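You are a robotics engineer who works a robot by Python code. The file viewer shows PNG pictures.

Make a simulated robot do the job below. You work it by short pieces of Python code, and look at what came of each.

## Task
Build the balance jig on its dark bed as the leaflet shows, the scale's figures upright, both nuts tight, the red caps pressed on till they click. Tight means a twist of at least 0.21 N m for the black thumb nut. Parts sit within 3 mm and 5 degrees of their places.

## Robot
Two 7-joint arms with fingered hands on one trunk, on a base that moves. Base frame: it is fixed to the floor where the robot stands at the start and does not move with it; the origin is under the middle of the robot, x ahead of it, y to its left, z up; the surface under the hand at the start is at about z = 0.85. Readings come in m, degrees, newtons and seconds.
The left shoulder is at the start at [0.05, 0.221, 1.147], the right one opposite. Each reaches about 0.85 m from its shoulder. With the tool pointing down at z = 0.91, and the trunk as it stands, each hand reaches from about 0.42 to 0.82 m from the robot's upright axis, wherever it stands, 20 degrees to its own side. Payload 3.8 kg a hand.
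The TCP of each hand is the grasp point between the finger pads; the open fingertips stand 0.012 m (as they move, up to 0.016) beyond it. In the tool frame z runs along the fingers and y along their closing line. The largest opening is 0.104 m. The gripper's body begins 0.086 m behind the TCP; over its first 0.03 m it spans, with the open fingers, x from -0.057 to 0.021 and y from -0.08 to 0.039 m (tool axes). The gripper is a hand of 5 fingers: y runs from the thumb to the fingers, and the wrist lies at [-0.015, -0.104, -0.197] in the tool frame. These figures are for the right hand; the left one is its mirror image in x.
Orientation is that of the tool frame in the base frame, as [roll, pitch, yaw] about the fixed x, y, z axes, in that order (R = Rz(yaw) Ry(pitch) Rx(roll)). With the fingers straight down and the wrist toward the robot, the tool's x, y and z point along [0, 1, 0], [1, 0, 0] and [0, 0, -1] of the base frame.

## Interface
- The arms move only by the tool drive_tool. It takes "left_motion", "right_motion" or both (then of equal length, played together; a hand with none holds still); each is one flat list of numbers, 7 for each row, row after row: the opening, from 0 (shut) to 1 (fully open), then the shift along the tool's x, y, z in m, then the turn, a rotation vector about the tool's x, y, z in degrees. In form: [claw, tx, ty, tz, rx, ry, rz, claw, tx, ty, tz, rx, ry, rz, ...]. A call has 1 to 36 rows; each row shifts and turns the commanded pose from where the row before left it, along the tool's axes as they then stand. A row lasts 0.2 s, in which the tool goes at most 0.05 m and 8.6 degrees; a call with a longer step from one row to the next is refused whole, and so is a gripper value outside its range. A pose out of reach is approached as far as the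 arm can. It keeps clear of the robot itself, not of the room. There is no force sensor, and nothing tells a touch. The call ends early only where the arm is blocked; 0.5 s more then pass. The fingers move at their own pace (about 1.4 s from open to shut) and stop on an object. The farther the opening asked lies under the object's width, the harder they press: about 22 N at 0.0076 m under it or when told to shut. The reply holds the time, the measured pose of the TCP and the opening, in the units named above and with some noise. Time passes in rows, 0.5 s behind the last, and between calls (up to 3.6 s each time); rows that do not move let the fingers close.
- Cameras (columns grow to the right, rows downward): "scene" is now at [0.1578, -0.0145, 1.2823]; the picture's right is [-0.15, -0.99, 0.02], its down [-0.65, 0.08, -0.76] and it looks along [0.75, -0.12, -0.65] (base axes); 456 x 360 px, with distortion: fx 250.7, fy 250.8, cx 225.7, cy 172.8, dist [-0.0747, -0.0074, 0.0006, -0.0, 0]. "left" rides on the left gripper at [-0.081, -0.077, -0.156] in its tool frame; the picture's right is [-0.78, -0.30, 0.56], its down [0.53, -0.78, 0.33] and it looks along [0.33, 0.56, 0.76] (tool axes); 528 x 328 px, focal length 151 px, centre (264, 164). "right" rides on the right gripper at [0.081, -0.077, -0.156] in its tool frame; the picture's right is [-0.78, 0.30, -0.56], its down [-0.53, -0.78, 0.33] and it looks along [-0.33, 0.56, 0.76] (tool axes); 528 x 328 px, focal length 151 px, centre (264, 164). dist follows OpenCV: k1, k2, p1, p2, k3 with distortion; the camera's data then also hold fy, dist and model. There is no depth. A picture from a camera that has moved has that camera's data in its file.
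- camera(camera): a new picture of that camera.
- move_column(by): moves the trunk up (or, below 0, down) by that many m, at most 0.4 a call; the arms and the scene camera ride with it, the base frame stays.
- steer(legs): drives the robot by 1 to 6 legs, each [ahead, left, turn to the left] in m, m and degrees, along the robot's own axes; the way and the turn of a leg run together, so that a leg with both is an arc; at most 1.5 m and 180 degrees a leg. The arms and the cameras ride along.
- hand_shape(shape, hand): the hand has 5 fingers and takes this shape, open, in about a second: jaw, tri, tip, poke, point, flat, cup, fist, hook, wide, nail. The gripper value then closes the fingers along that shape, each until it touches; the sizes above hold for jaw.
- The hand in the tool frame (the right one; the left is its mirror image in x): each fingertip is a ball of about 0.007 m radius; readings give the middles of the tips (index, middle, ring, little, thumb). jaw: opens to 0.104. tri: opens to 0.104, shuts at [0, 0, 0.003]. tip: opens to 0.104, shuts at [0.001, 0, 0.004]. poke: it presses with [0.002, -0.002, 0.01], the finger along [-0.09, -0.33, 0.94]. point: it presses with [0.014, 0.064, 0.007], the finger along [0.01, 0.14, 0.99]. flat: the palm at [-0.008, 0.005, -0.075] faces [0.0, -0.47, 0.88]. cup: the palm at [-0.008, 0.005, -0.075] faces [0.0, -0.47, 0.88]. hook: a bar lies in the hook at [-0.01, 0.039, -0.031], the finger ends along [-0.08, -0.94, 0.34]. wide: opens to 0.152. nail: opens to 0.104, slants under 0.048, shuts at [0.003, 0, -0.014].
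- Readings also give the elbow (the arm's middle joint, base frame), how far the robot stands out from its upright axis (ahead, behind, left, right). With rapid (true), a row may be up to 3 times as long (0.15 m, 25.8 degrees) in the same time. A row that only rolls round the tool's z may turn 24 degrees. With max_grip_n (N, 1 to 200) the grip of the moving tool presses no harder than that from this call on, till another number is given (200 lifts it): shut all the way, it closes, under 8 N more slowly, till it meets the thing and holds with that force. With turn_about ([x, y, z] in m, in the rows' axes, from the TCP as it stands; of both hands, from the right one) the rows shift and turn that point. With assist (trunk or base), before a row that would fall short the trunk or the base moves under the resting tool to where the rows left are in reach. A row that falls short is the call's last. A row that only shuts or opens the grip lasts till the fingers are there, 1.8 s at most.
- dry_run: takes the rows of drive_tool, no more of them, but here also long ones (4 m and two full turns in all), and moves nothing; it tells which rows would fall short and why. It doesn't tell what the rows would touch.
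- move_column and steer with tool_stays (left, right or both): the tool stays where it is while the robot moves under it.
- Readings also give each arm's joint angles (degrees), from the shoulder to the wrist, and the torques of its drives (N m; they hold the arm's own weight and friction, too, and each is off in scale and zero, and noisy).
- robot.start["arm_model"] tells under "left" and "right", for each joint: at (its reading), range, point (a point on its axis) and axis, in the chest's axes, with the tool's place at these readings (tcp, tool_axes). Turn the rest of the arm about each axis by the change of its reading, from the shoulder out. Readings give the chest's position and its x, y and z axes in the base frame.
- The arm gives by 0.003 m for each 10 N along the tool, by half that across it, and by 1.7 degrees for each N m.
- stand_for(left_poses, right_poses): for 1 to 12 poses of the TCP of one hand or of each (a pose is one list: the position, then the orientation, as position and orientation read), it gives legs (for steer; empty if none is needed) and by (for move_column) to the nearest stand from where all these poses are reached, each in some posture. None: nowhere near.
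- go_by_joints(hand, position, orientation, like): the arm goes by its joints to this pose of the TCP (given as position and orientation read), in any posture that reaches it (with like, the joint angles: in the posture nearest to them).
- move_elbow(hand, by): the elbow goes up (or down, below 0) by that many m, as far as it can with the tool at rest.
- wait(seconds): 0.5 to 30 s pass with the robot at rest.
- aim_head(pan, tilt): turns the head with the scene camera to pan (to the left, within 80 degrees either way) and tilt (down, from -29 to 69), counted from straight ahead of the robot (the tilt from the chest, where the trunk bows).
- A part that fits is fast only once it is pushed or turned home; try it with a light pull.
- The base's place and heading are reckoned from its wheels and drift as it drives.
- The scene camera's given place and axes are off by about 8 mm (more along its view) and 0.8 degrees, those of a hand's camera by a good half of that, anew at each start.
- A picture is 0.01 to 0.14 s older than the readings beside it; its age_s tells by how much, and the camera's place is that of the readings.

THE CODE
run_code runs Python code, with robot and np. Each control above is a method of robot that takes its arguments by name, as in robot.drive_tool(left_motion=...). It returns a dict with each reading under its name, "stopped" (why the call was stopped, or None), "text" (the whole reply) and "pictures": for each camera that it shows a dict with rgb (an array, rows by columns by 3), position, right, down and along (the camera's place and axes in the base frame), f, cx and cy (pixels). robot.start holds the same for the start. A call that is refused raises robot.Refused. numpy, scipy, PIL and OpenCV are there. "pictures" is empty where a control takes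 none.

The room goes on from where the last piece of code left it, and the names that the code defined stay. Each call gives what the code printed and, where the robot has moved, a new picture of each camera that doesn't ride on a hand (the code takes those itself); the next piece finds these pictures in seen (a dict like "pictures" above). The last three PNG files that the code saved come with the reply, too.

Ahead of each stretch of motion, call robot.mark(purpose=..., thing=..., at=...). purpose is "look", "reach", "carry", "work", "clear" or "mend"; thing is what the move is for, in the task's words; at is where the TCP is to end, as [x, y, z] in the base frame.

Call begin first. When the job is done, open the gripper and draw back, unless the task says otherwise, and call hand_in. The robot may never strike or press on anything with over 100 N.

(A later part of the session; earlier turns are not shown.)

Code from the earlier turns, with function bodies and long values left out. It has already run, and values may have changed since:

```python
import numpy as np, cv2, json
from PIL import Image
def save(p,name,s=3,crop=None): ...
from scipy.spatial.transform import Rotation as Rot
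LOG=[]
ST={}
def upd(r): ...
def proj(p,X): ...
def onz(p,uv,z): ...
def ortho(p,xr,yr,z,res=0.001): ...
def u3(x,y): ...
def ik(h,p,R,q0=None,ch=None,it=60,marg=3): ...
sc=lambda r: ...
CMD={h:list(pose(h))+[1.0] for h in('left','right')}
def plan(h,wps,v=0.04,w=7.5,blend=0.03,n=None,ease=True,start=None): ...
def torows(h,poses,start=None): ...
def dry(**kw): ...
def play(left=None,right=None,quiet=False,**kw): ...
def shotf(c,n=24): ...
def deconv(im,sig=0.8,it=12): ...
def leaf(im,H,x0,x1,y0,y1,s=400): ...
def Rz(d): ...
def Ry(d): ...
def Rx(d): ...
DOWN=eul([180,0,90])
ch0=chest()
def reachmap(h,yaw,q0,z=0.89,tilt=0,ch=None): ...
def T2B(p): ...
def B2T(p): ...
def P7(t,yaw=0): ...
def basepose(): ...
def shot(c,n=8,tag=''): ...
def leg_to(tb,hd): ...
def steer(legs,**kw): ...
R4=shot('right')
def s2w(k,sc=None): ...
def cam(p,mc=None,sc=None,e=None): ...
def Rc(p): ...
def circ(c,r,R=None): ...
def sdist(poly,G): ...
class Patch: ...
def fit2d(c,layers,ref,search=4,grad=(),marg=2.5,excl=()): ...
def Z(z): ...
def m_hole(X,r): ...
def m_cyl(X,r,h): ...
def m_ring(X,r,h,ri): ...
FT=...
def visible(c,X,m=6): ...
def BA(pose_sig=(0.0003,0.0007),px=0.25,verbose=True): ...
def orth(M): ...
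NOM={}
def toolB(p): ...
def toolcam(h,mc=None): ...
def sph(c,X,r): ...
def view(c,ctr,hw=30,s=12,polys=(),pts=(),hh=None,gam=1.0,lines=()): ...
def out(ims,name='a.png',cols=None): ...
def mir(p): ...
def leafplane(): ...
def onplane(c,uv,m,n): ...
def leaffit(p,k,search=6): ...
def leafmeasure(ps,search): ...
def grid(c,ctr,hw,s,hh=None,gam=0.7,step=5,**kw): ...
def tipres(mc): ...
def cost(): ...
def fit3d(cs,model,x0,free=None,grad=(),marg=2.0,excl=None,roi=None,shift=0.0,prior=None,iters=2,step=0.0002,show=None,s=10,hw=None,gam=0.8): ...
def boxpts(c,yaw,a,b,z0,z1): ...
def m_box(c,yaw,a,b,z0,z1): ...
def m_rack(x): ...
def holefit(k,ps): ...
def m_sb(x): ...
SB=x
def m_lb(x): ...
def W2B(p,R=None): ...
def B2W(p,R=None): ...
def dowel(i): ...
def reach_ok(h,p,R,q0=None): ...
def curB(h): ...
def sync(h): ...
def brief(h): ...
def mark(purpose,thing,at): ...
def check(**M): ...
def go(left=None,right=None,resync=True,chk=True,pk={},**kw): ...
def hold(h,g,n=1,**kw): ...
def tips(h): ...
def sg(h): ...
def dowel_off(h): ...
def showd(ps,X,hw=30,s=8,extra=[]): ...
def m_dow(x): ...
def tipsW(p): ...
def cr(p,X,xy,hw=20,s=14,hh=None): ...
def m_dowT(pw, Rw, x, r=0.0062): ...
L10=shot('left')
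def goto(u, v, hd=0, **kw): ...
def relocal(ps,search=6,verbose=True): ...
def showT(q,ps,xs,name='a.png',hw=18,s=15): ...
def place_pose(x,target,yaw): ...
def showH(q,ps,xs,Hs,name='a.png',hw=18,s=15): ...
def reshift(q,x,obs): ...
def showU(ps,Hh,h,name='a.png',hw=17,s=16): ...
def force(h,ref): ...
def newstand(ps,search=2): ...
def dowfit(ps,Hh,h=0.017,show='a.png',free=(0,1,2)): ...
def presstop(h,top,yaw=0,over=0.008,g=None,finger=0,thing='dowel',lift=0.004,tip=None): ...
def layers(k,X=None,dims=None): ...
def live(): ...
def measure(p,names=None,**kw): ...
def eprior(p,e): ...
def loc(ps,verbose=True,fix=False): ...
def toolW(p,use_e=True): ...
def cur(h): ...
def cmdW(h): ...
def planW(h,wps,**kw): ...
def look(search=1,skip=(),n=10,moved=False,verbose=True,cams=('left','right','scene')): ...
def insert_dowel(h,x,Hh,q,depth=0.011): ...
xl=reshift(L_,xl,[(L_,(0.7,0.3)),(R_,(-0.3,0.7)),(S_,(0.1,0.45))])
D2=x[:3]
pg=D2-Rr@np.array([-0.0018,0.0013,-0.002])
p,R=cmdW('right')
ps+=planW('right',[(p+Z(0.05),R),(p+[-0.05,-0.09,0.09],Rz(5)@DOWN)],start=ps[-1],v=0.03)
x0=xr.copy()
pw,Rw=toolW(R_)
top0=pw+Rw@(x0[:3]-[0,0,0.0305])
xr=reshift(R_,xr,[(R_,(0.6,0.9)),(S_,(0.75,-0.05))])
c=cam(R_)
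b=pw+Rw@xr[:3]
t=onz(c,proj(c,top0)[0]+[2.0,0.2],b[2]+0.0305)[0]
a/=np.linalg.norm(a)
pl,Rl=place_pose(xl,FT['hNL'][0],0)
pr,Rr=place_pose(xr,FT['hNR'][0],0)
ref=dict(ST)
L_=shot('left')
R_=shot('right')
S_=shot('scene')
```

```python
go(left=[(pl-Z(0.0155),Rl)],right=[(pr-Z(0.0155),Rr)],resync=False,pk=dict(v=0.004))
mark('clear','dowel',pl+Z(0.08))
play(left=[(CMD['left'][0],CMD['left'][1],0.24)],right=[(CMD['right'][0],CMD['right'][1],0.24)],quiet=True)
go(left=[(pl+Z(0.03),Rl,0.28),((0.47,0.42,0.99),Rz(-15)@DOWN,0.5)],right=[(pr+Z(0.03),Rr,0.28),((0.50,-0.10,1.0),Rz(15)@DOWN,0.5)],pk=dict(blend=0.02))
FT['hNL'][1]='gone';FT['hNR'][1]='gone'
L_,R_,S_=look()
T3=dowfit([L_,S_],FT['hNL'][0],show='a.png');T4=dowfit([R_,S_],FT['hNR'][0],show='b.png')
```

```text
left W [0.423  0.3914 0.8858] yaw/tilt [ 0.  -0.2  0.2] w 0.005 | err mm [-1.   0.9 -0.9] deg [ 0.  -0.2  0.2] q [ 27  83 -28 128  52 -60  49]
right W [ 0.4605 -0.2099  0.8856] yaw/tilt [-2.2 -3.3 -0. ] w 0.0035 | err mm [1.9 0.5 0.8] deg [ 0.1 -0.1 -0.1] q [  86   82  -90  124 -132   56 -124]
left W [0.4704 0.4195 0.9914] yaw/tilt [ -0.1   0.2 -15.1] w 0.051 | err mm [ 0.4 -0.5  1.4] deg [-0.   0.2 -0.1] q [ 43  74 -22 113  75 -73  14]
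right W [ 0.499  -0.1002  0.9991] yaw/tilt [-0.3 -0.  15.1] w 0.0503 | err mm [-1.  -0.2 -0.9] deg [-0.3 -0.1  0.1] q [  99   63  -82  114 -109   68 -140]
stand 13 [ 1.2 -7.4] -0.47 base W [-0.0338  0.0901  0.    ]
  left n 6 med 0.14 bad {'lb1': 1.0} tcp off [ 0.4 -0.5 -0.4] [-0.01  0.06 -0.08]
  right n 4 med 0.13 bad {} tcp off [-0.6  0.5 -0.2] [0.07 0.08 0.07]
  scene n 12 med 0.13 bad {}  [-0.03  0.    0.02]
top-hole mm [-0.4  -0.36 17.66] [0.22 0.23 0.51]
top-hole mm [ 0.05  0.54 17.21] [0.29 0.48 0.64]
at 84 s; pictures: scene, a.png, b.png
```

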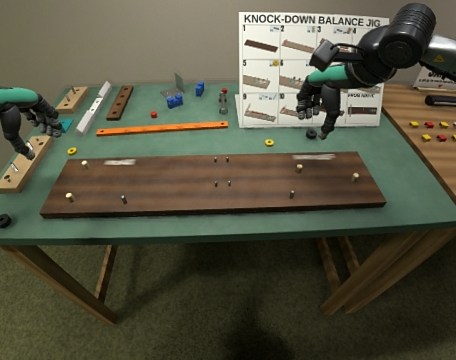

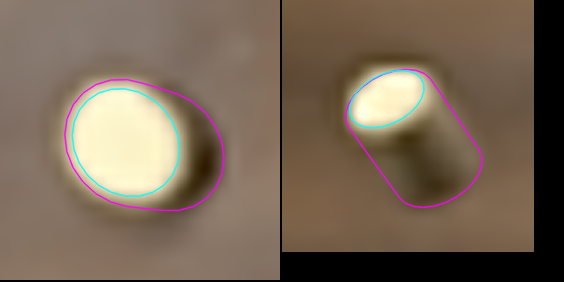

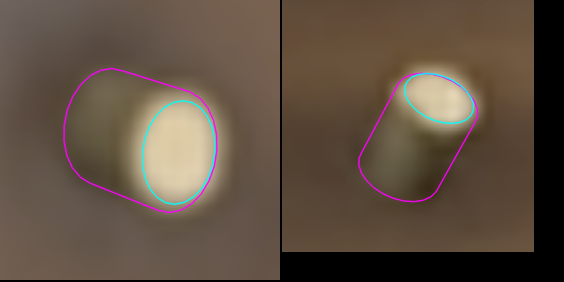

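```python
FT['dNL']=[FT['hNL'][0]+Z(0.017),'dow',(0.0063,0.017)];FT['dNR']=[FT['hNR'][0]+Z(0.017),'dow',(0.0063,0.017)]
def chestW(u,v,hd=0,dz=0): return np.array([u,v,0])+Rz(hd)@(ch0[0]+[0.001,0,dz-0.002]),Rz(hd)@ch0[1]
def ikW(h,st,p,R,q0=None,marg=2):
    q,e=ik(h,np.array(p,float),R,ST[h+'_joint angles'] if q0 is None else q0,chestW(*st),marg=marg,it=80);return q.round().astype(int).tolist(),round(e*1e3,1)
def fwd(t): return Ry(-t)   # lean the fingers toward +u
sbc=[0.8595,0.5674,0.866]
for st in((0.16,0.26),(0.165,0.29)):
  for yaw,t in((-90,0),(-90,15),(-90,25),(90,0),(90,10),(90,15),(0,0)):
    print(st,yaw,t,ikW('left',st,sbc,fwd(t)@Rz(yaw)@DOWN))
for yaw,t in((90,12),(-90,-12),(-90,15)):
    print('place',yaw,t,ikW('left',(-0.03,0.1),[0.4726,0.393,0.886],fwd(t)@Rz(yaw)@DOWN))
for x in(0.66,0.68,0.70,0.72):
    b=B2W(basepose()[0]);ps=planW('left',[(b+[x,0.3,0.95],Rz(-90)@DOWN)])
    print(x,robot.dry_run(left_motion=torows('left',ps))['text'].split('\n')[0][20:260])
```

```text
(0.16, 0.26) -90 0 ([84, 23, -41, 19, 78, -94, -99], np.float64(66.4))
(0.16, 0.26) -90 15 ([89, 18, -39, 4, 81, -83, -116], np.float64(23.8))
(0.16, 0.26) -90 25 ([77, 27, -37, 26, 86, -77, -113], np.float64(0.1))
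(0.16, 0.26) 90 0 ([89, 0, -45, 4, 7, -86, 96], np.float64(16.1))
(0.16, 0.26) 90 10 ([75, 12, -42, 37, 4, -94, 104], np.float64(0.0))
(0.16, 0.26) 90 15 ([70, 15, -40, 48, 3, -95, 107], np.float64(0.1))
(0.16, 0.26) 0 0 ([64, 34, -40, 63, 43, -64, 14], np.float64(0.0))
(0.165, 0.29) -90 0 ([84, 20, -42, 19, 79, -92, -97], np.float64(55.1))
(0.165, 0.29) -90 15 ([88, 16, -40, 4, 82, -81, -114], np.float64(11.9))
(0.165, 0.29) -90 25 ([72, 29, -38, 39, 86, -75, -105], np.float64(0.0))
(0.165, 0.29) 90 0 ([89, -3, -45, 4, 7, -88, 98], np.float64(13.1))
(0.165, 0.29) 90 10 ([74, 10, -43, 40, 4, -97, 106], np.float64(0.0))
(0.165, 0.29) 90 15 ([70, 13, -41, 50, 2, -97, 110], np.float64(0.1))
(0.165, 0.29) 0 0 ([63, 33, -41, 67, 41, -66, 18], np.float64(0.0))
place 90 12 ([81, 54, -81, 110, 48, -112, 144], np.float64(0.0))
place -90 -12 ([59, 46, -36, 70, 97, -103, -69], np.float64(0.0))
place -90 15 ([39, 62, -26, 97, 99, -76, -78], np.float64(0.1))
0.66  short: row 11, 12 (row 11: the arm is stretched; short by 0.011 m and 5.0 degrees; the last pose is in reach with the trunk moved by -0.15 m; with assist the robot looks for a place from which the rows are in reach)
0.68  short: row 10, 11, 12 (row 10: the arm is stretched; short by 0.012 m and 5.0 degrees; no clear posture reaches the last pose from here; it does with the base 0.1 m ahead and 0.0 to the left; it does with the tool turned by [-10.0, -28.0, 
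0.7  short: row 9, 10, 11, 12 (row 9: the arm is stretched; short by 0.005 m and 2.0 degrees; no clear posture reaches the last pose from here; it does with the base 0.1 m ahead and 0.0 to the left and the trunk moved by -0.15; with assist the 
0.72  short: row 9, 10, 11, 12 (row 9: the arm is stretched; short by 0.016 m and 5.0 degrees; no clear posture reaches the last pose from here; it does with the base 0.2 m ahead and 0.0 to the left; with assist the robot looks for a place from
at 84 s; pictures: scene
```

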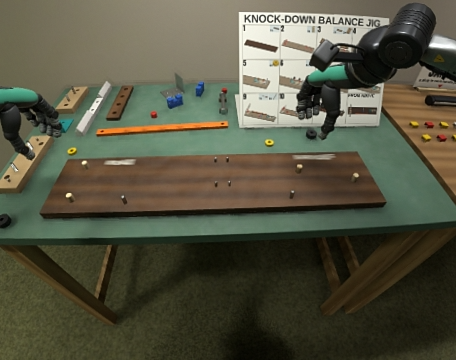

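```python
def shape(s,h):
    r=upd(robot.hand_shape(shape=s,hand=h));CMD[h][2]=1.0;return r
sbc=np.array([SB[0],SB[1],0.8675])
mark('reach','small wooden block',sbc)
shape('tri','left')
goto(0.168,0.278)
upd(robot.aim_head(pan=12,tilt=34))
L_,R_,S_=look(moved=True)
Rl=fwd(12)@Rz(90+SB[2])@DOWN
go(left=[(sbc+[-0.04,0,0.11],fwd(8)@Rz(70)@DOWN,0.8),(sbc+Z(0.075),Rl,0.78),(sbc+Z(0.045),Rl,0.78)],pk=dict(blend=0.03))
```

```text
base T [0.1618 0.2787 0.    ] hd -19.6 stopped None dt 2.6
stand 14 [ 1.5 -4.4] -0.43 base W [0.1642 0.2771 0.    ]
  left n 6 med 0.08 bad {} tcp off [ 0.4 -0.8 -0.1] [-0.1  -0.   -0.01]
  right n 7 med 0.11 bad {} tcp off [-0.4  0.1  0.5] [-0.02  0.02  0.14]
  scene n 13 med 0.07 bad {}  [ 0.01 -0.01  0.04]
left W [0.8592 0.5665 0.912 ] yaw/tilt [-9.2 -9.4 88.9] w 0.0786 | err mm [-0.3 -0.9 -0.5] deg [ 0.1  0.1 -0.2] q [  76   14  -44   48    7 -101  105]
at 115 s; pictures: scene
```

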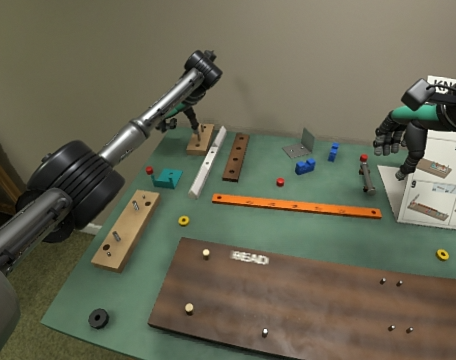

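```python
L_,R_,S_=look()
def handex(p):
    # rough outline of the own hand, as convex pieces in space
    pw,Rw=toolW(p);h=p['cam'];T=np.array(p['st'][h+'_fingertips']);s=sg(h);c=cam(p);o=[]
    kn=[[0.018*s,0.032,-0.05],[-0.005*s,0.035,-0.05],[-0.025*s,0.035,-0.05],[-0.042*s,0.035,-0.055],[0.004*s,-0.04,-0.04]]
    for t,k in zip(T,kn):
        k=np.array(k);k[1]+=np.sign(k[1])*max(0,abs(t[1])-0.025)*0.6
        o.append(np.vstack([sph(c,pw+Rw@t,0.0085),sph(c,pw+Rw@k,0.015)]))
    o.append(np.vstack([sph(c,pw+Rw@[0.003*s,-0.04,-0.05],0.02),sph(c,pw+Rw@[0,-0.03,-0.1],0.028)]))
    o.append(np.vstack([sph(c,pw+Rw@[0.012*s,0.032,-0.08],0.014),sph(c,pw+Rw@[0.018*s,0.032,-0.05],0.013),sph(c,pw+Rw@[-0.04*s,0.03,-0.08],0.014),sph(c,pw+Rw@[0,-0.03,-0.1],0.028)]))
    return o
def exall(ps):
    E=[q for p in ps if p['cam']!='scene' for q in handex(p)]
    def f(c): return [q for q in E if ((q-c['position'])@c['along']).min()>0.02]
    return f
x,sd=fit3d([cam(p) for p in(L_,R_,L10,R4)],m_sb,SB,free=[0,1,2,3,4,6,7,9,10,11],step=[2e-4,2e-4,.1]+[2e-4]*13,shift=0.15,show='a.png',iters=2,grad=(0,),excl=lambda c:exall([L_])(c) if c['id'] in(L_['id'],R_['id']) else [])
print(x,sd*1e3,fit3d.D);SB=x
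c=cam(L_);out([view(c,(264,164),150,4,handex(L_),hh=120)],'b.png');print(tips('left'))
```

```text
stand 15 [ 1.3 -4.1] -0.42 base W [0.1639 0.2774 0.    ]
  left n 0 med None bad {} tcp off [0. 0. 0.] [ 0.  0. -0.]
  right n 6 med 0.16 bad {'bm1': 3.1} tcp off [-0.4 -0.1  0.5] [-0.03  0.01  0.14]
  scene n 12 med 0.09 bad {'bm1': 1.7}  [-0.01 -0.02  0.02]
[ 0.8619  0.5721  0.0701  0.1419  0.0571  0.8526  0.8692  0.0965  0.0056  0.0486  0.0048  0.0235  0.      0.0005 -0.0002  0.0005] [ 0.2061  0.2068 75.8494  0.2361  0.1709  0.3226  0.2822  0.3641  0.1598  0.6838] [[-0.4767 -1.1558]
 [-0.      0.    ]
 [ 1.6358 -0.672 ]
 [ 0.2288  0.6792]]
[[-0.0077  0.0485  0.0041]
 [ 0.0098  0.0468  0.0038]
 [ 0.0247 -0.0065 -0.0565]
 [ 0.0366 -0.0071 -0.062 ]
 [-0.0008 -0.048   0.0033]]
at 115 s; pictures: a.png, b.png
```

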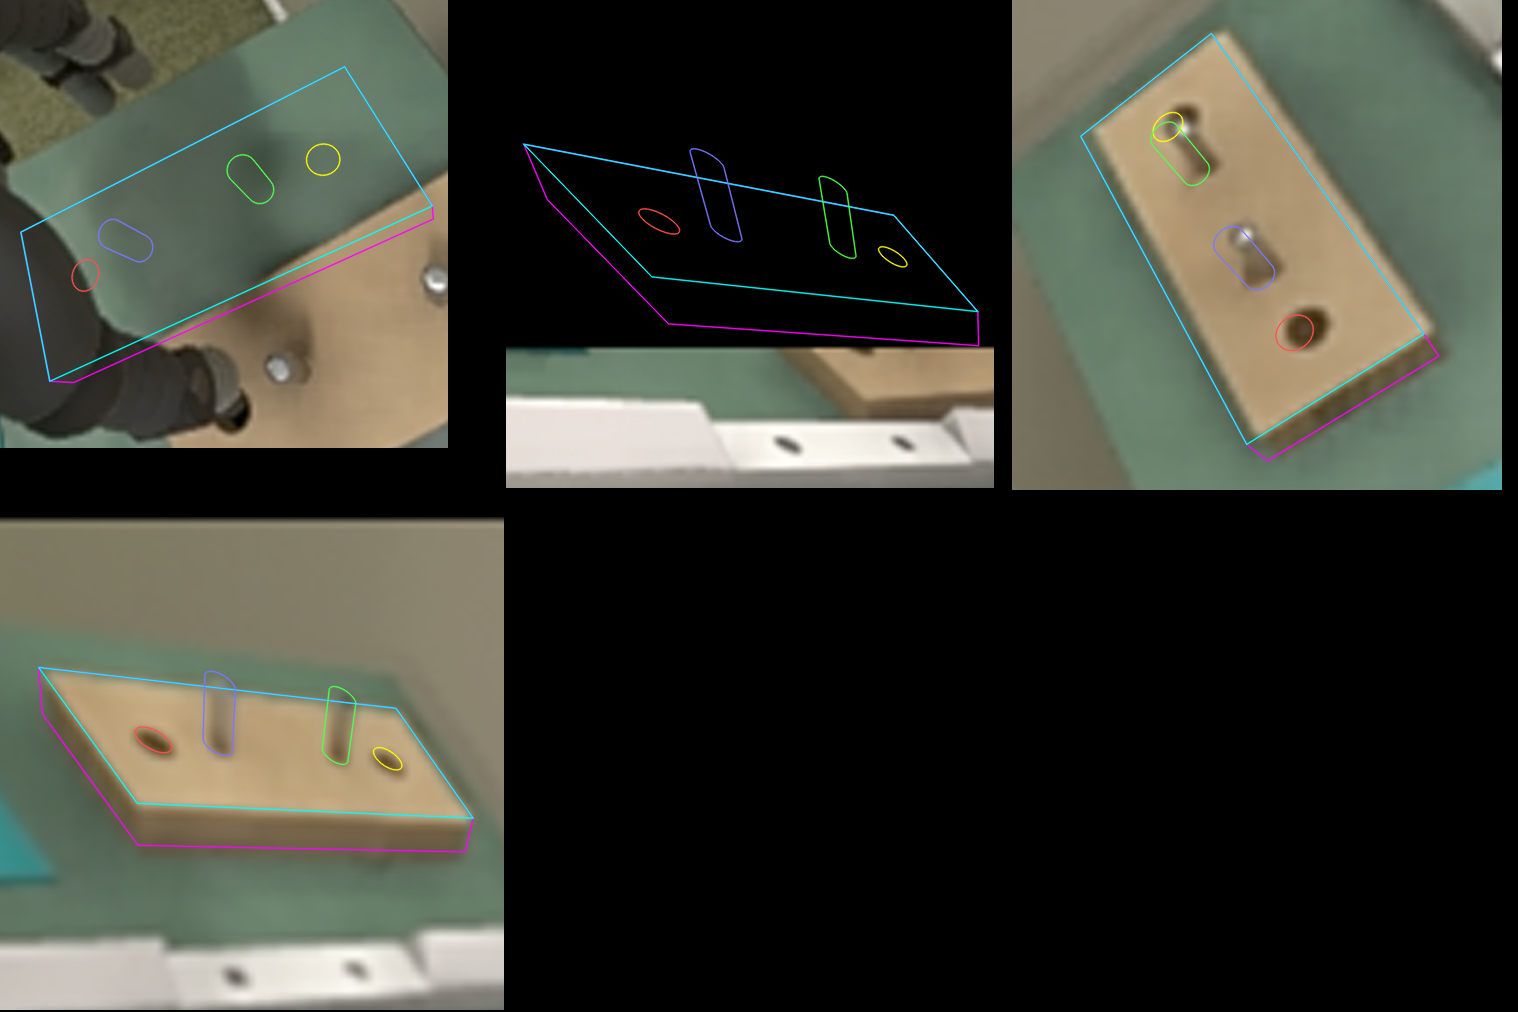

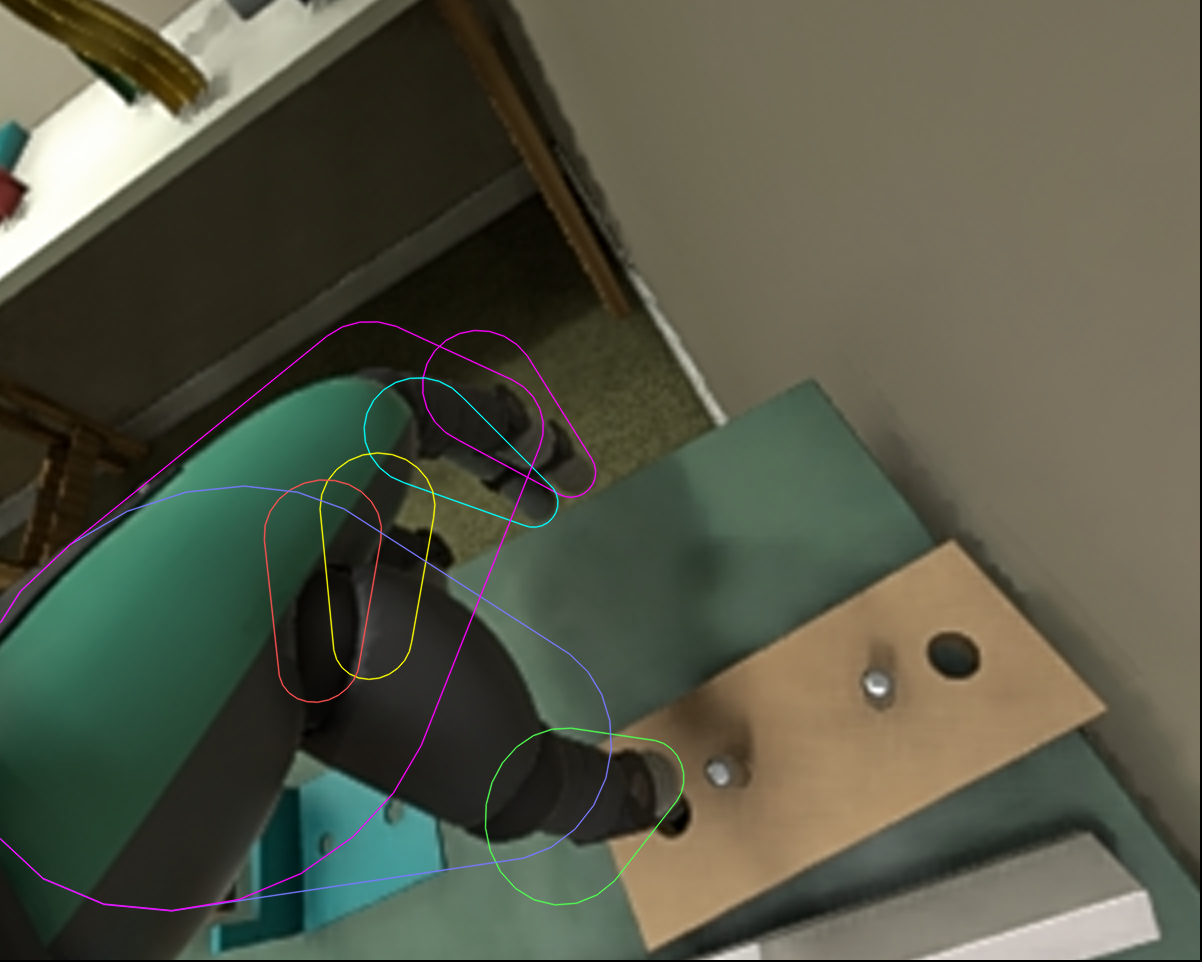

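```python
SB=np.array([0.8595,0.5674,-0.5752,0.1401,0.0575,0.8526,0.8711,0.0953,0.006,0.0477,0.004,0.0227,0,0,0,0])
prev=[p for p in LOG if p['stand']==14]
print([(p['cam'],p['st']['time']) for p in prev],ST['time'])
print({k:ST[k] for k in ST if k.startswith('left') or k.startswith('chest')})
a=cam([p for p in prev if p['cam']=='scene'][0]);b=cam(S_)
out([view(c,proj(c,[0.8,0.5,0.86])[0],70,6,m_sb(SB)[:2]+[circ(FT[k][0],0.004) for k in('bm1','bm2')],hh=50) for c in(a,b)],'a.png')
save(L_,'b.png',3);save(R_,'c.png',2.5)
```

```text
[('left', 89.3), ('right', 89.3), ('scene', 89.3)] 114.9
{'left_position': [1.0027, 0.2393, 0.9127], 'left_orientation': [179.7, 11.9, 159.2], 'left_width': 0.0786, 'left_shape': 'tri', 'left_fingertips': [[-0.0077, 0.0485, 0.0041], [0.0098, 0.0468, 0.0038], [0.0247, -0.0065, -0.0565], [0.0366, -0.0071, -0.062], [-0.0008, -0.048, 0.0033]], 'left_joint angles': [75.8, 14.4, -44.1, 48.0, 6.9, -101.2, 104.8], 'left_joint torques': [20.0, 0.39, 3.36, 4.3, -0.78, 0.05, -0.35], 'left_elbow': [0.6484, 0.3506, 1.0577], 'chest position': [0.2613, 0.1969, 1.151], 'chest axes': [[0.9324, -0.3326, -0.1415], [0.3359, 0.9419, -0.0001], [0.1333, -0.0475, 0.9899]], "left joints allow a turn about the tool's z of": [160.0, -10.0]}
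at 115 s; pictures: a.png, b.png, c.png
```

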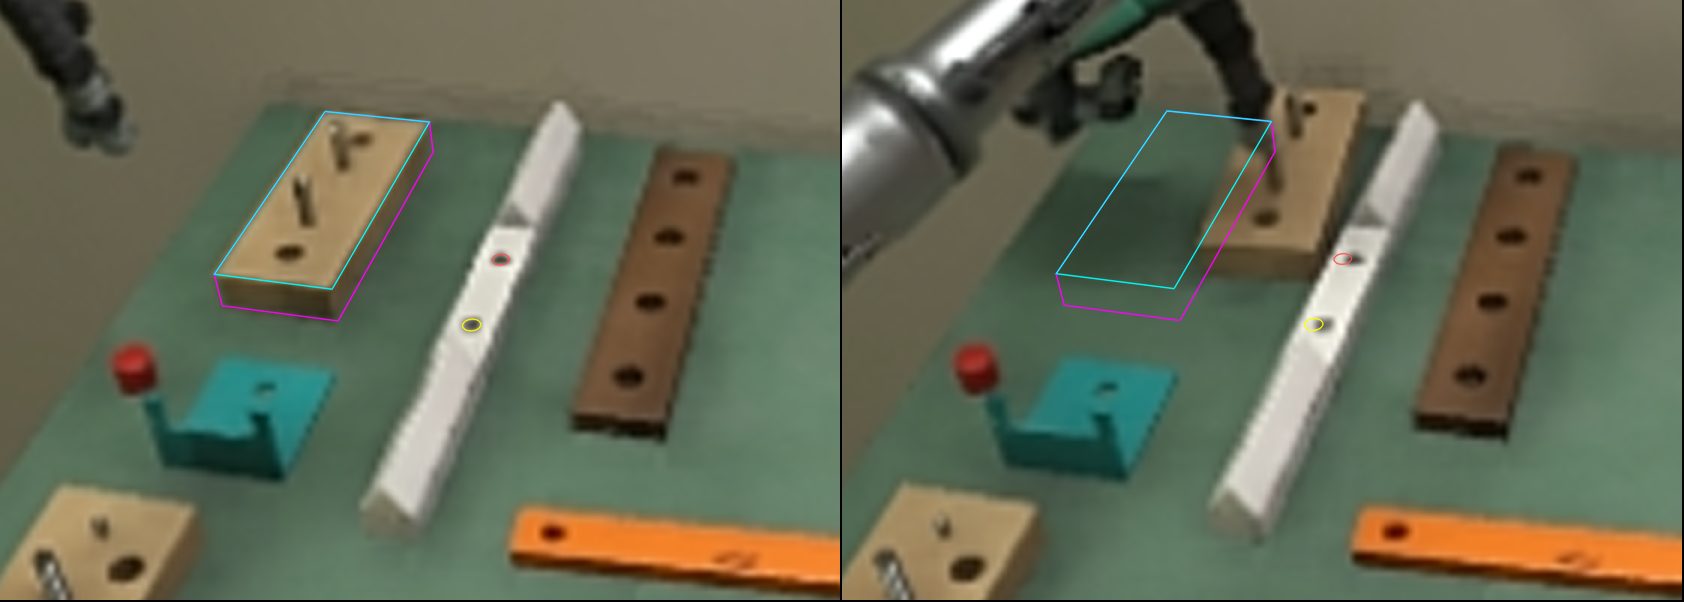

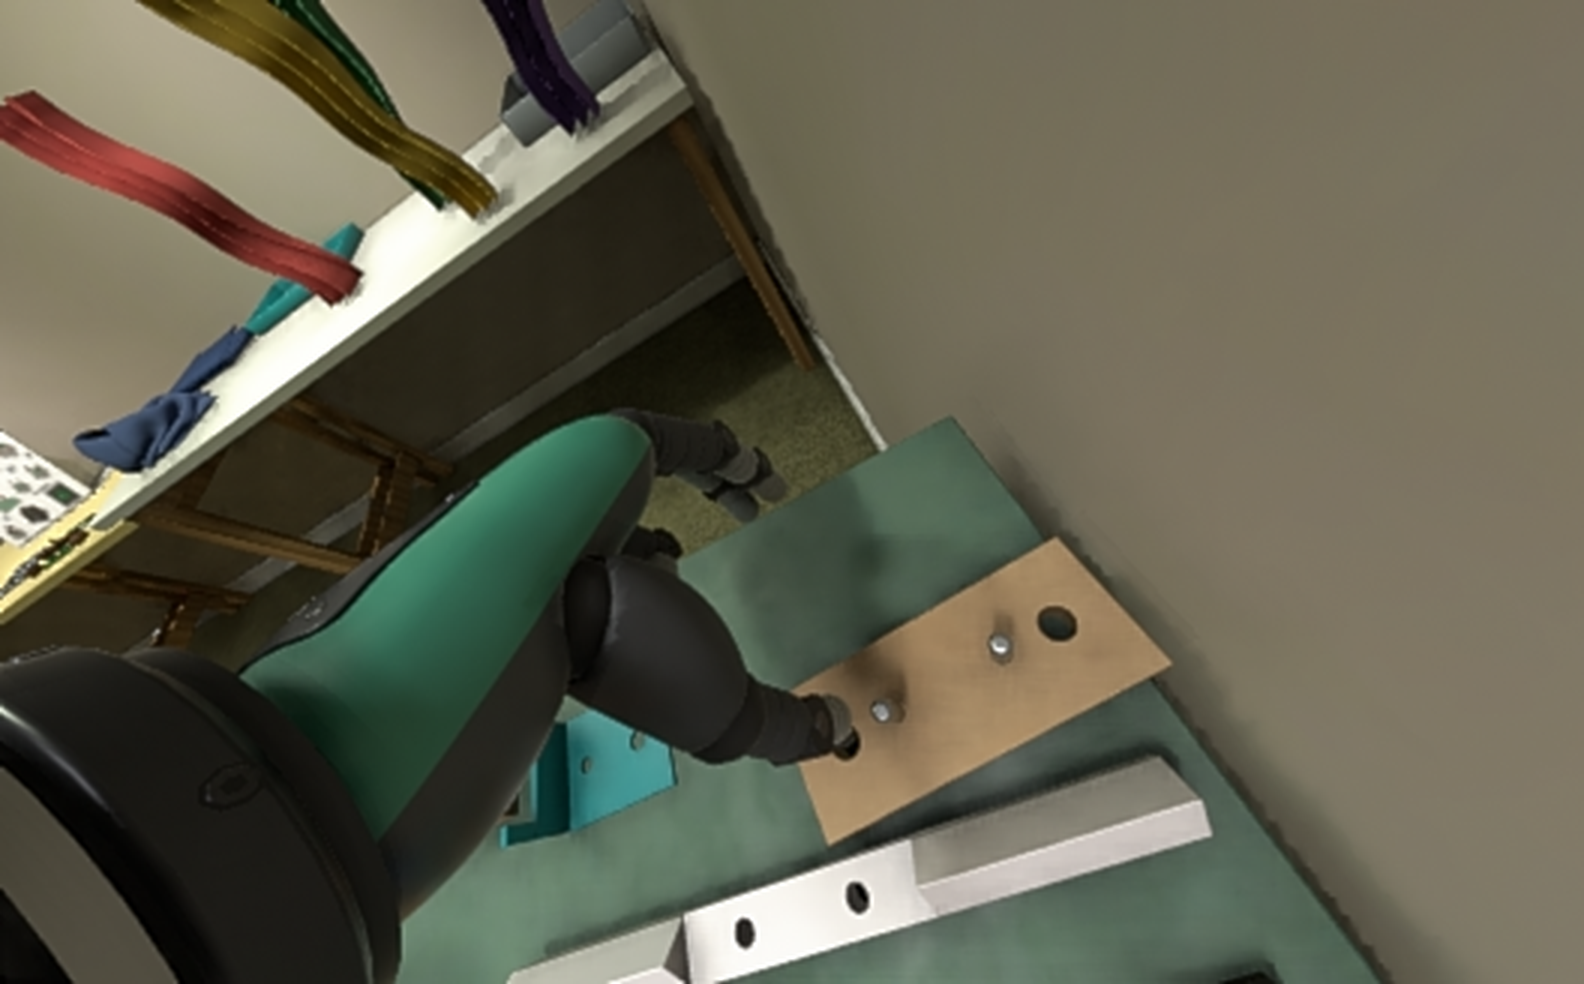

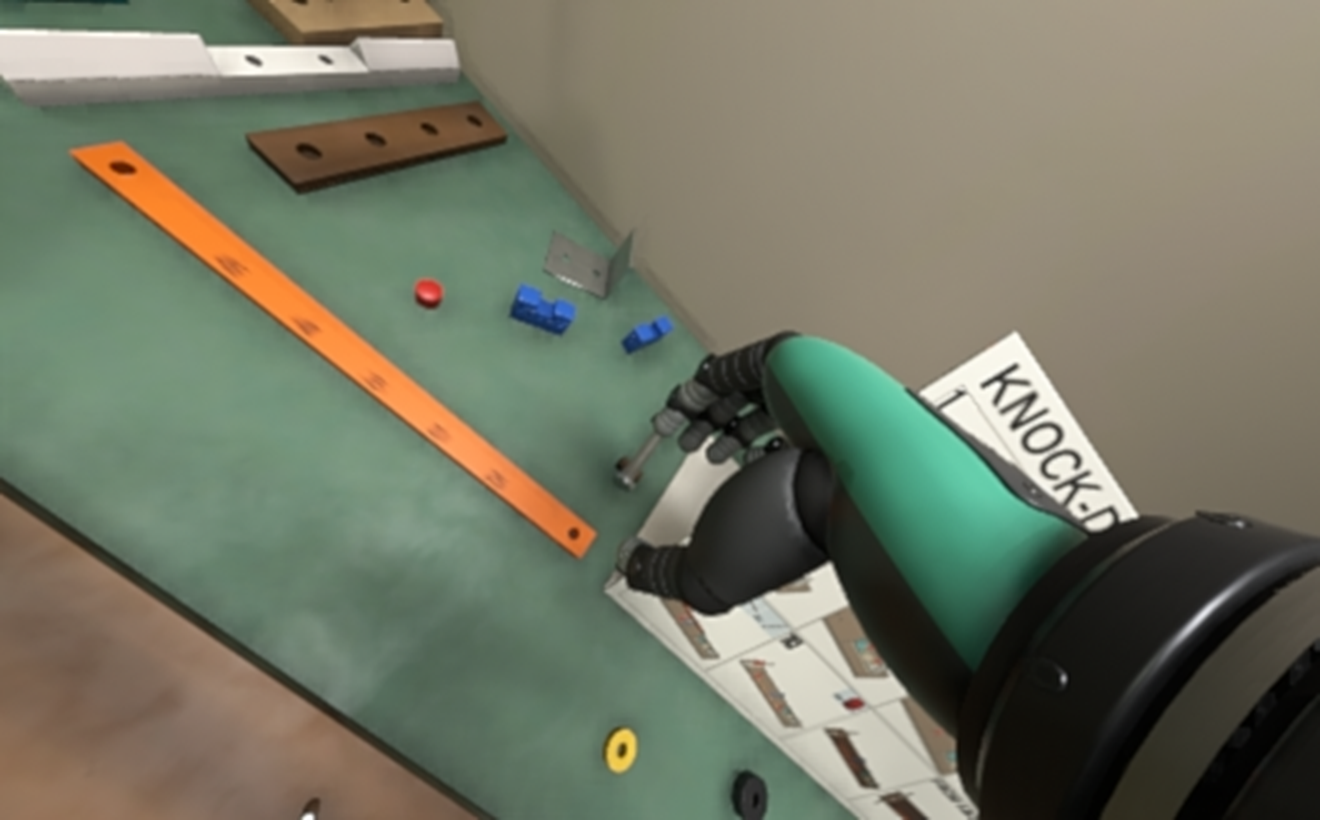

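```python
pL=[p for p in prev if p['cam']=='left'][0]
st=list(toolB(pL))+[1.0]
ps=planW('left',[(sbc+[-0.04,0,0.11],fwd(8)@Rz(70)@DOWN,0.8),(sbc+Z(0.075),Rl,0.78),(sbc+Z(0.045),Rl,0.78)],blend=0.03,start=st)
print(len(ps));q=pL['st']['left_joint angles'];print(q)
for p_,R__,g in ps:
    q,e=ik('left',p_,R__,q,marg=0);pw,Rw=B2W(p_,R__);print(pw,np.degrees(Rot.from_matrix(Rw@DOWN.T).as_rotvec()).round(),round(g,2),q.round(),round(e*1e3,1))
```

```text
16
[43.4, 74.0, -21.6, 112.8, 74.6, -72.7, 14.1]
[0.6774 0.6067 0.9897] [ -0.  -0. -11.] 0.99 [ 44.  73. -22. 113.  71. -74.  19.] 0.0
[0.6892 0.6034 0.9887] [-1. -1. -4.] 0.97 [ 47.  70. -25. 113.  64. -76.  27.] 0.0
[0.7023 0.5998 0.9875] [-1. -1.  3.] 0.96 [ 50.  66. -27. 112.  57. -80.  35.] 0.0
[0.7154 0.5962 0.9864] [-2. -2. 11.] 0.94 [ 52.  62. -30. 111.  51. -84.  42.] 0.0
[0.7286 0.5925 0.9853] [-2. -3. 18.] 0.92 [ 55.  58. -32. 109.  45. -88.  49.] 0.0
[0.7417 0.5889 0.9842] [-2. -3. 26.] 0.9 [ 58.  53. -35. 107.  39. -92.  56.] 0.0
[0.7548 0.5853 0.983 ] [-3. -4. 33.] 0.89 [ 60.  49. -37. 103.  34. -96.  62.] 0.0
[0.7679 0.5817 0.9819] [-3. -5. 41.] 0.87 [ 63.  45. -39.  99.  29. -99.  67.] 0.0
[0.781  0.578  0.9808] [-4. -5. 48.] 0.85 [  65.   41.  -41.   94.   25. -103.   73.] 0.0
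[0.7941 0.5744 0.9797] [-4. -6. 55.] 0.83 [  68.   36.  -42.   89.   21. -105.   78.] 0.0
[0.8074 0.571  0.9777] [-5. -6. 63.] 0.82 [  70.   32.  -44.   82.   17. -107.   83.] 0.0
[0.8212 0.5685 0.9727] [-5. -7. 70.] 0.8 [  73.   27.  -44.   75.   14. -108.   88.] 0.0
[0.8357 0.5674 0.9633] [-7. -8. 78.] 0.79 [  75.   23.  -45.   66.   11. -108.   94.] 0.0
[0.8507 0.5674 0.9501] [-8. -9. 85.] 0.78 [  77.   18.  -45.   56.    9. -106.  100.] 0.1
[0.8595 0.5674 0.9284] [-9. -9. 89.] 0.78 [  77.   15.  -45.   49.    8. -103.  104.] 0.0
[0.8595 0.5674 0.9125] [-9. -9. 89.] 0.78 [  76.   15.  -45.   48.    8. -101.  105.] 0.0
at 115 s; pictures: none, as the robot has not moved
```

```python
REP=[]
def upd(r):
    t0=ST.get('time',0)
    for k in [k for k in ST if 'allow' in k]: ST.pop(k)
    for k,v in r.items():
        if k not in('pictures','text','arm_model'): ST[k]=v
    REP.append(r['text']);upd.dt=ST['time']-t0
    return r
_play=play
def play(left=None,right=None,**kw):
    n=max(len(x) for x in(left,right) if x is not None);t0=ST['time']
    r=_play(left=left,right=right,**kw)
    if ST['time']-t0>n*0.2+3: print('SLOW',ST['time']-t0,n,r['text'][:300])
    return r
print([k for k in ST if not k.startswith(('left','right'))])
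for k in('sb1','sb2','bm1','bm2'): FT[k][1]='gone'
L_,R_,S_=look()
c=cam(L_);print(onz(c,[u3(1057,623),u3(846,745),u3(1057,537),u3(1172,662),u3(830,846)],0.871))
h2=onz(c,[u3(1057,623),u3(846,745)],0.871);m=h2.mean(0);d=h2[0]-h2[1]
x0=SB.copy();x0[:2]=m[:2];x0[2]=np.degrees(np.arctan2(d[1],d[0]))
x,sd=fit3d([cam(p) for p in(L_,S_)],m_sb,x0,free=[0,1,2,3,4,7,9],step=[2e-4,2e-4,.1]+[2e-4]*13,shift=0.3,show='a.png',iters=3,grad=(0,),excl=exall([L_]))
print(x,sd*1e3,fit3d.D);SB=x
print('beam holes',onz(c,[u3(744,933),u3(857,897)],0.8652),'beam left edge',onz(c,[u3(688,914),u3(911,841)],0.8652),'ridge',onz(c,[u3(920,885),u3(1200,801)],0.877))
o=ortho(c,(0.75,1.0),(0.42,0.65),0.866,0.0003);Image.fromarray(o).save('b.png')
```

```text
['stopped', 'time', 'trunk travel left (down, up)', 'robot x, y, heading', 'stands out', 'chest position', 'chest axes', 'head pan, tilt']
stand 16 [ 1.3 -3.9] -0.42 base W [0.1639 0.2775 0.    ]
  left n 0 med None bad {} tcp off [0. 0. 0.] [-0.  0.  0.]
  right n 5 med 0.19 bad {} tcp off [-0.3 -0.2  0.4] [-0.05  0.04  0.13]
  scene n 11 med 0.08 bad {}  [-0.01 -0.01  0.01]
[[0.9452 0.5227 0.871 ]
 [0.8504 0.5125 0.871 ]
 [0.9644 0.552  0.871 ]
 [0.9694 0.4975 0.871 ]
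 [0.8317 0.484  0.871 ]]
[0.8973 0.5182 5.3681 0.1405 0.0566 0.8526 0.8711 0.0949 0.006  0.0471 0.004  0.0227 0.     0.     0.     0.    ] [ 0.1694  0.0905 48.2456  0.1767  0.1158  0.2067  0.5245] [[ 0.1762 -0.0589]
 [-0.3294  0.4568]]
beam holes [[0.7862 0.4683 0.8652]
 [0.834  0.4671 0.8652]] beam left edge [[0.7629 0.4795 0.8652]
 [0.8602 0.4766 0.8652]] ridge [[0.8605 0.4662 0.877 ]
 [0.9493 0.4631 0.877 ]]
at 115 s; pictures: a.png, b.png
```

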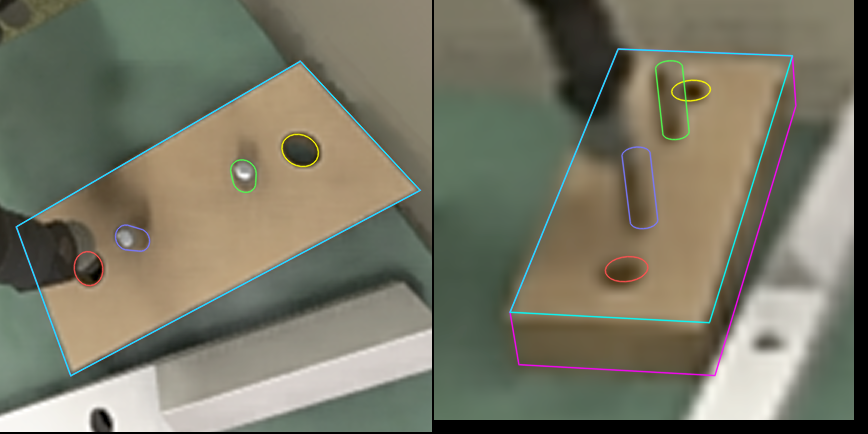

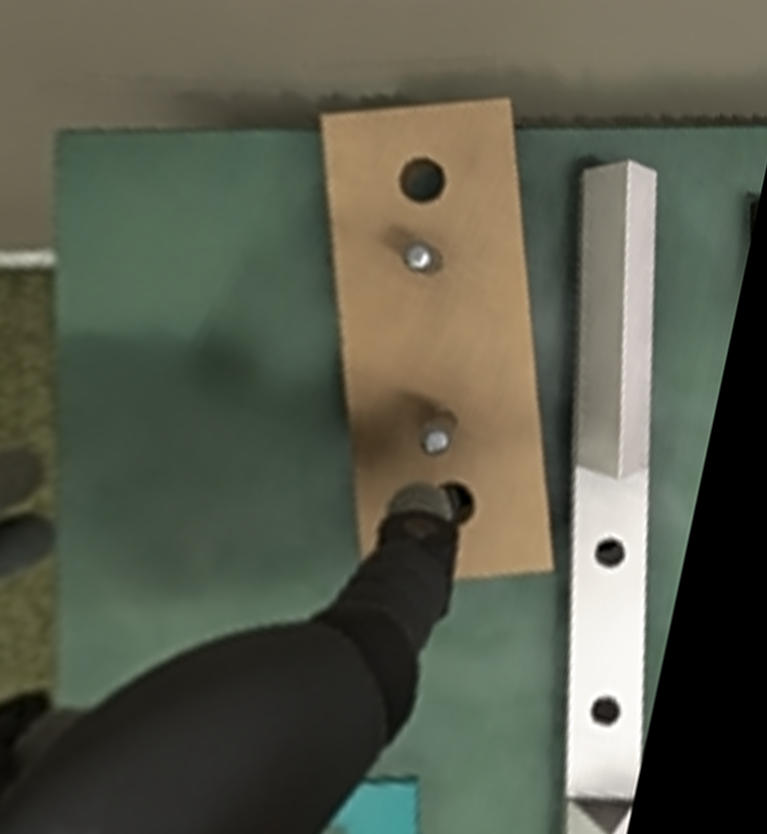

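```python
sync('left');p,R=cur('left')
def dryW(h,wps,**kw):
    ps=planW(h,wps,**kw);t=robot.dry_run(**{h+'_motion':torows(h,ps)})['text'].split('\n')[0];q=ST[h+'_joint angles']
    for p_,R__,g in ps: q,e=ik(h,p_,R__,q,marg=0)
    print(len(ps),q.round(),t[:300])
for a in(15,30): dryW('left',[(p,Rz(a)@R)])
for du,t in((-0.008,17),(-0.012,15),(0,20)):
    g=np.array([SB[0],SB[1],0.867])+Rz(SB[2])@[du,0.002,0];Rg=Rz(SB[2])@fwd(t)@Rz(90)@DOWN
    dryW('left',[(g+Z(0.045),Rg),(g,Rg)]);print('cam',g+Rg@NOM['left'][0])
```

```text
2 [  85.    4.  -43.   24.    4. -100.  115.] every row is in reach
6 [  86.    3.  -41.   21.    3. -107.  127.] left hand would fall short: row 4, 5 (row 4: the arm is stretched; short by 0.001 m and 6.0 degrees; the last pose is in reach with the trunk moved by -0.1 m; with assist the robot looks for a place from which the rows are in reach)
4 [ 85.  -4. -45.  11.   3. -83. 117.] left hand would fall short: row 4 (row 4: the arm is stretched; short by 0.013 m and 0.0 degrees; the last pose is in reach with the trunk moved by -0.15 m; with assist the robot looks for a place from which the rows are in reach)
cam [0.9281 0.4454 1.0394]
4 [ 87.  -6. -45.   7.   3. -83. 115.] left hand would fall short: row 3 (row 3: the arm is stretched; short by 0.011 m and 0.0 degrees; the last pose is in reach with the trunk moved by -0.15 m; with assist the robot looks for a place from which the rows are in reach)
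cam [0.9301 0.4456 1.0381]
4 [ 85.  -4. -46.  11.   2. -81. 119.] left hand would fall short: row 4 (row 4: the arm is stretched; short by 0.008 m and 0.0 degrees; the last pose is in reach with the trunk moved by -0.15 m; with assist the robot looks for a place from which the rows are in reach)
cam [0.9271 0.4453 1.0408]
at 115 s; pictures: scene
```

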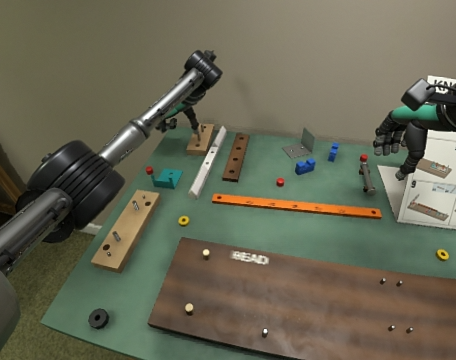

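```python
hole=np.array([SB[0],SB[1],0.871])+Rz(SB[2])@[-0.0476,0,0]
tt=np.array([-0.0004,-0.048,0.003])
pc=hole+Z(0.0036)-Rl@tt
mark('mend','small wooden block',pc+[-0.04,0.022,0])
ref=dict(ST)
go(left=[(pc+Z(0.02),Rl),(pc-Z(0.002),Rl)],pk=dict(v=0.012,blend=0.008));print(force('left',ref)[0].round(1))
L_=shot('left');out([view(cam(L_),proj(cam(L_),hole)[0],50,6,m_sb(SB)[1:],gam=0.7)],'a.png')
```

```text
left W [0.8505 0.5615 0.8773] yaw/tilt [-9.5 -9.3 88.9] w 0.078 | err mm [ 1.1 -0.3  1.8] deg [-0.1  0.  -0.2] q [  71   15  -44   51    6 -100  108]
[ 1.1  0.  -2.5]
at 116 s; pictures: scene, a.png
```

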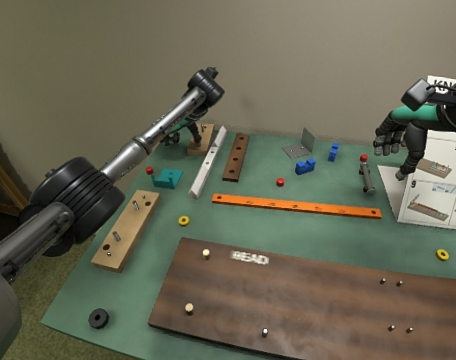

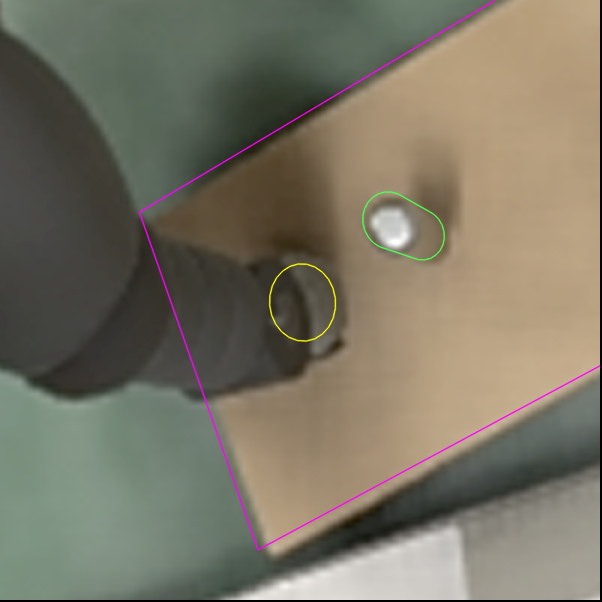

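```python
p,R=cmdW('left')
go(left=[(p+[-0.002,0.001,-0.002],R),(p+[-0.044,0.021,-0.002],R)],resync=False,pk=dict(v=0.009,blend=0.002))
L_=shot('left');out([view(cam(L_),proj(cam(L_),hole+[-0.03,0.02,0])[0],80,4,gam=0.7)],'b.png')
p,R=cmdW('left')
mark('reach','small wooden block',(0.855,0.53,0.867))
go(left=[(p+Z(0.04),R),((0.853,0.532,0.918),Rz(-8)@Rl)],resync=False,pk=dict(v=0.025,blend=0.015))
L_,R_,S_=look();save(L_,'a.png',3)
```

```text
left W [0.8076 0.5809 0.8743] yaw/tilt [-9.6 -9.4 88.9] w 0.0787 | err mm [ 2.3 -1.8  0.7] deg [-0.2 -0.1 -0.1] q [  63   24  -43   70    9 -107  109]
left W [0.8543 0.5336 0.9181] yaw/tilt [-9.7 -8.6 81.3] w 0.0803 | err mm [1.3 1.6 0.1] deg [0.1 0.1 0.2] q [  73   15  -45   57    8 -102  102]
stand 17 [ 1.3 -3.9] -0.42 base W [0.1639 0.2774 0.    ]
  left n 0 med None bad {} tcp off [0. 0. 0.] [-0.  0.  0.]
  right n 5 med 0.15 bad {} tcp off [-0.3 -0.2  0.5] [-0.05  0.04  0.13]
  scene n 11 med 0.09 bad {}  [-0.01 -0.01  0.01]
at 120 s; pictures: scene, b.png, a.png
```

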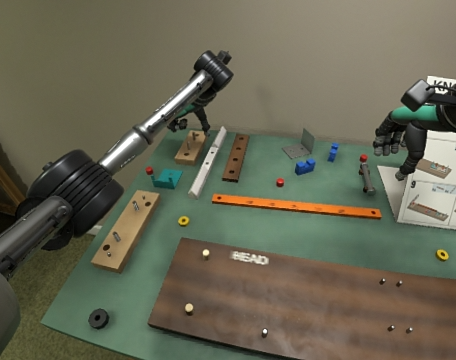

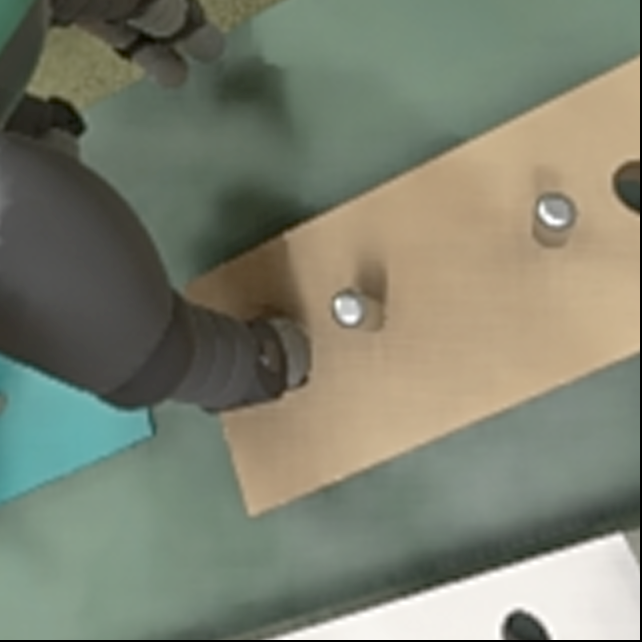

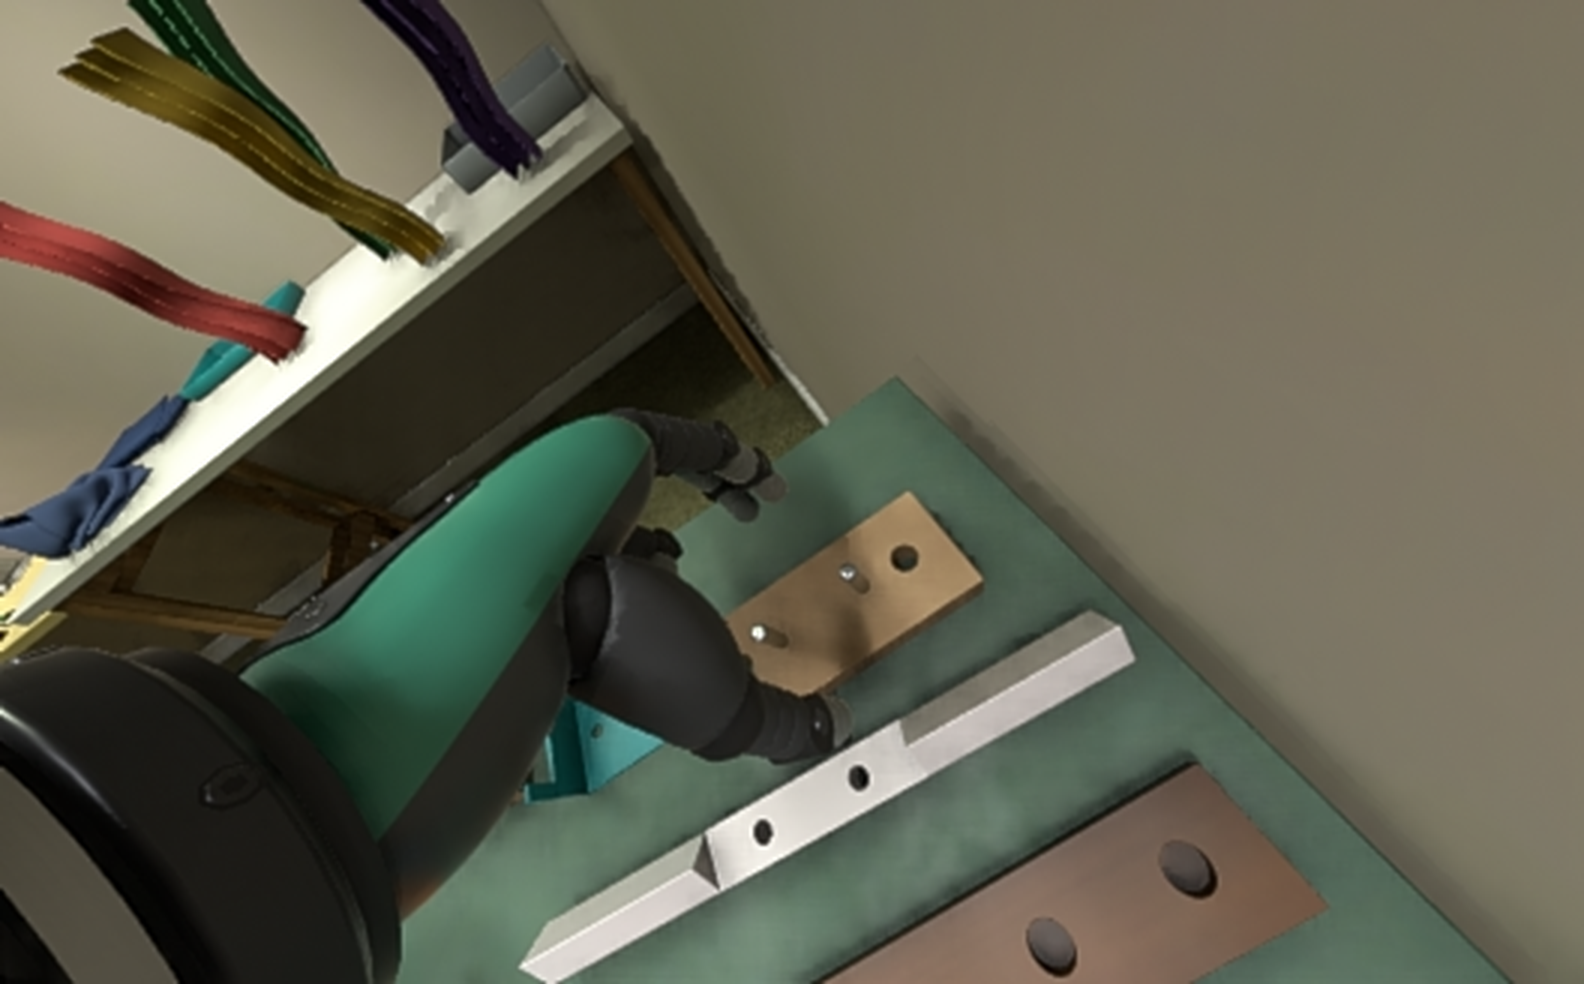

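```python
for i in(1,2,3,4): FT['rk%d'%i]=[np.r_[dowel(i)[:2],0.8612],'hole',(0.0068,)]
L_,R_,S_=look()
c=cam(L_);P2=onz(c,[u3(847,573),u3(759,633)],0.8935);m=P2.mean(0);d=P2[0]-P2[1]
x0=SB.copy();x0[:2]=m[:2];x0[2]=np.degrees(np.arctan2(d[1],d[0]));x0[[3,4,7,9]]=[0.14,0.057,0.0953,0.0477]
x,sd=fit3d([cam(p) for p in(L_,S_)],m_sb,x0,free=[0,1,2],step=[2e-4,2e-4,.1]+[2e-4]*13,shift=0.3,show='a.png',iters=3,grad=(0,),excl=exall([L_]))
print(x,sd*1e3,fit3d.D);SB=x
```

```text
stand 18 [ 1.5 -3.7] -0.4 base W [0.164  0.2775 0.    ]
  left n 1 med 0.06 bad {} tcp off [-1.1  0.2 -0.2] [ 0.1   0.18 -0.02]
  right n 9 med 0.25 bad {} tcp off [-0.3 -0.3  0.3] [-0.03  0.15  0.11]
  scene n 15 med 0.14 bad {}  [-0.02  0.03  0.01]
[0.8527 0.5342 0.7107 0.14   0.057  0.8526 0.8711 0.0953 0.006  0.0477 0.004  0.0227 0.     0.     0.     0.    ] [  0.4432   0.3831 226.7595] [[ 0.1778 -0.061 ]
 [ 0.2547  0.5577]]
at 120 s; pictures: a.png
```

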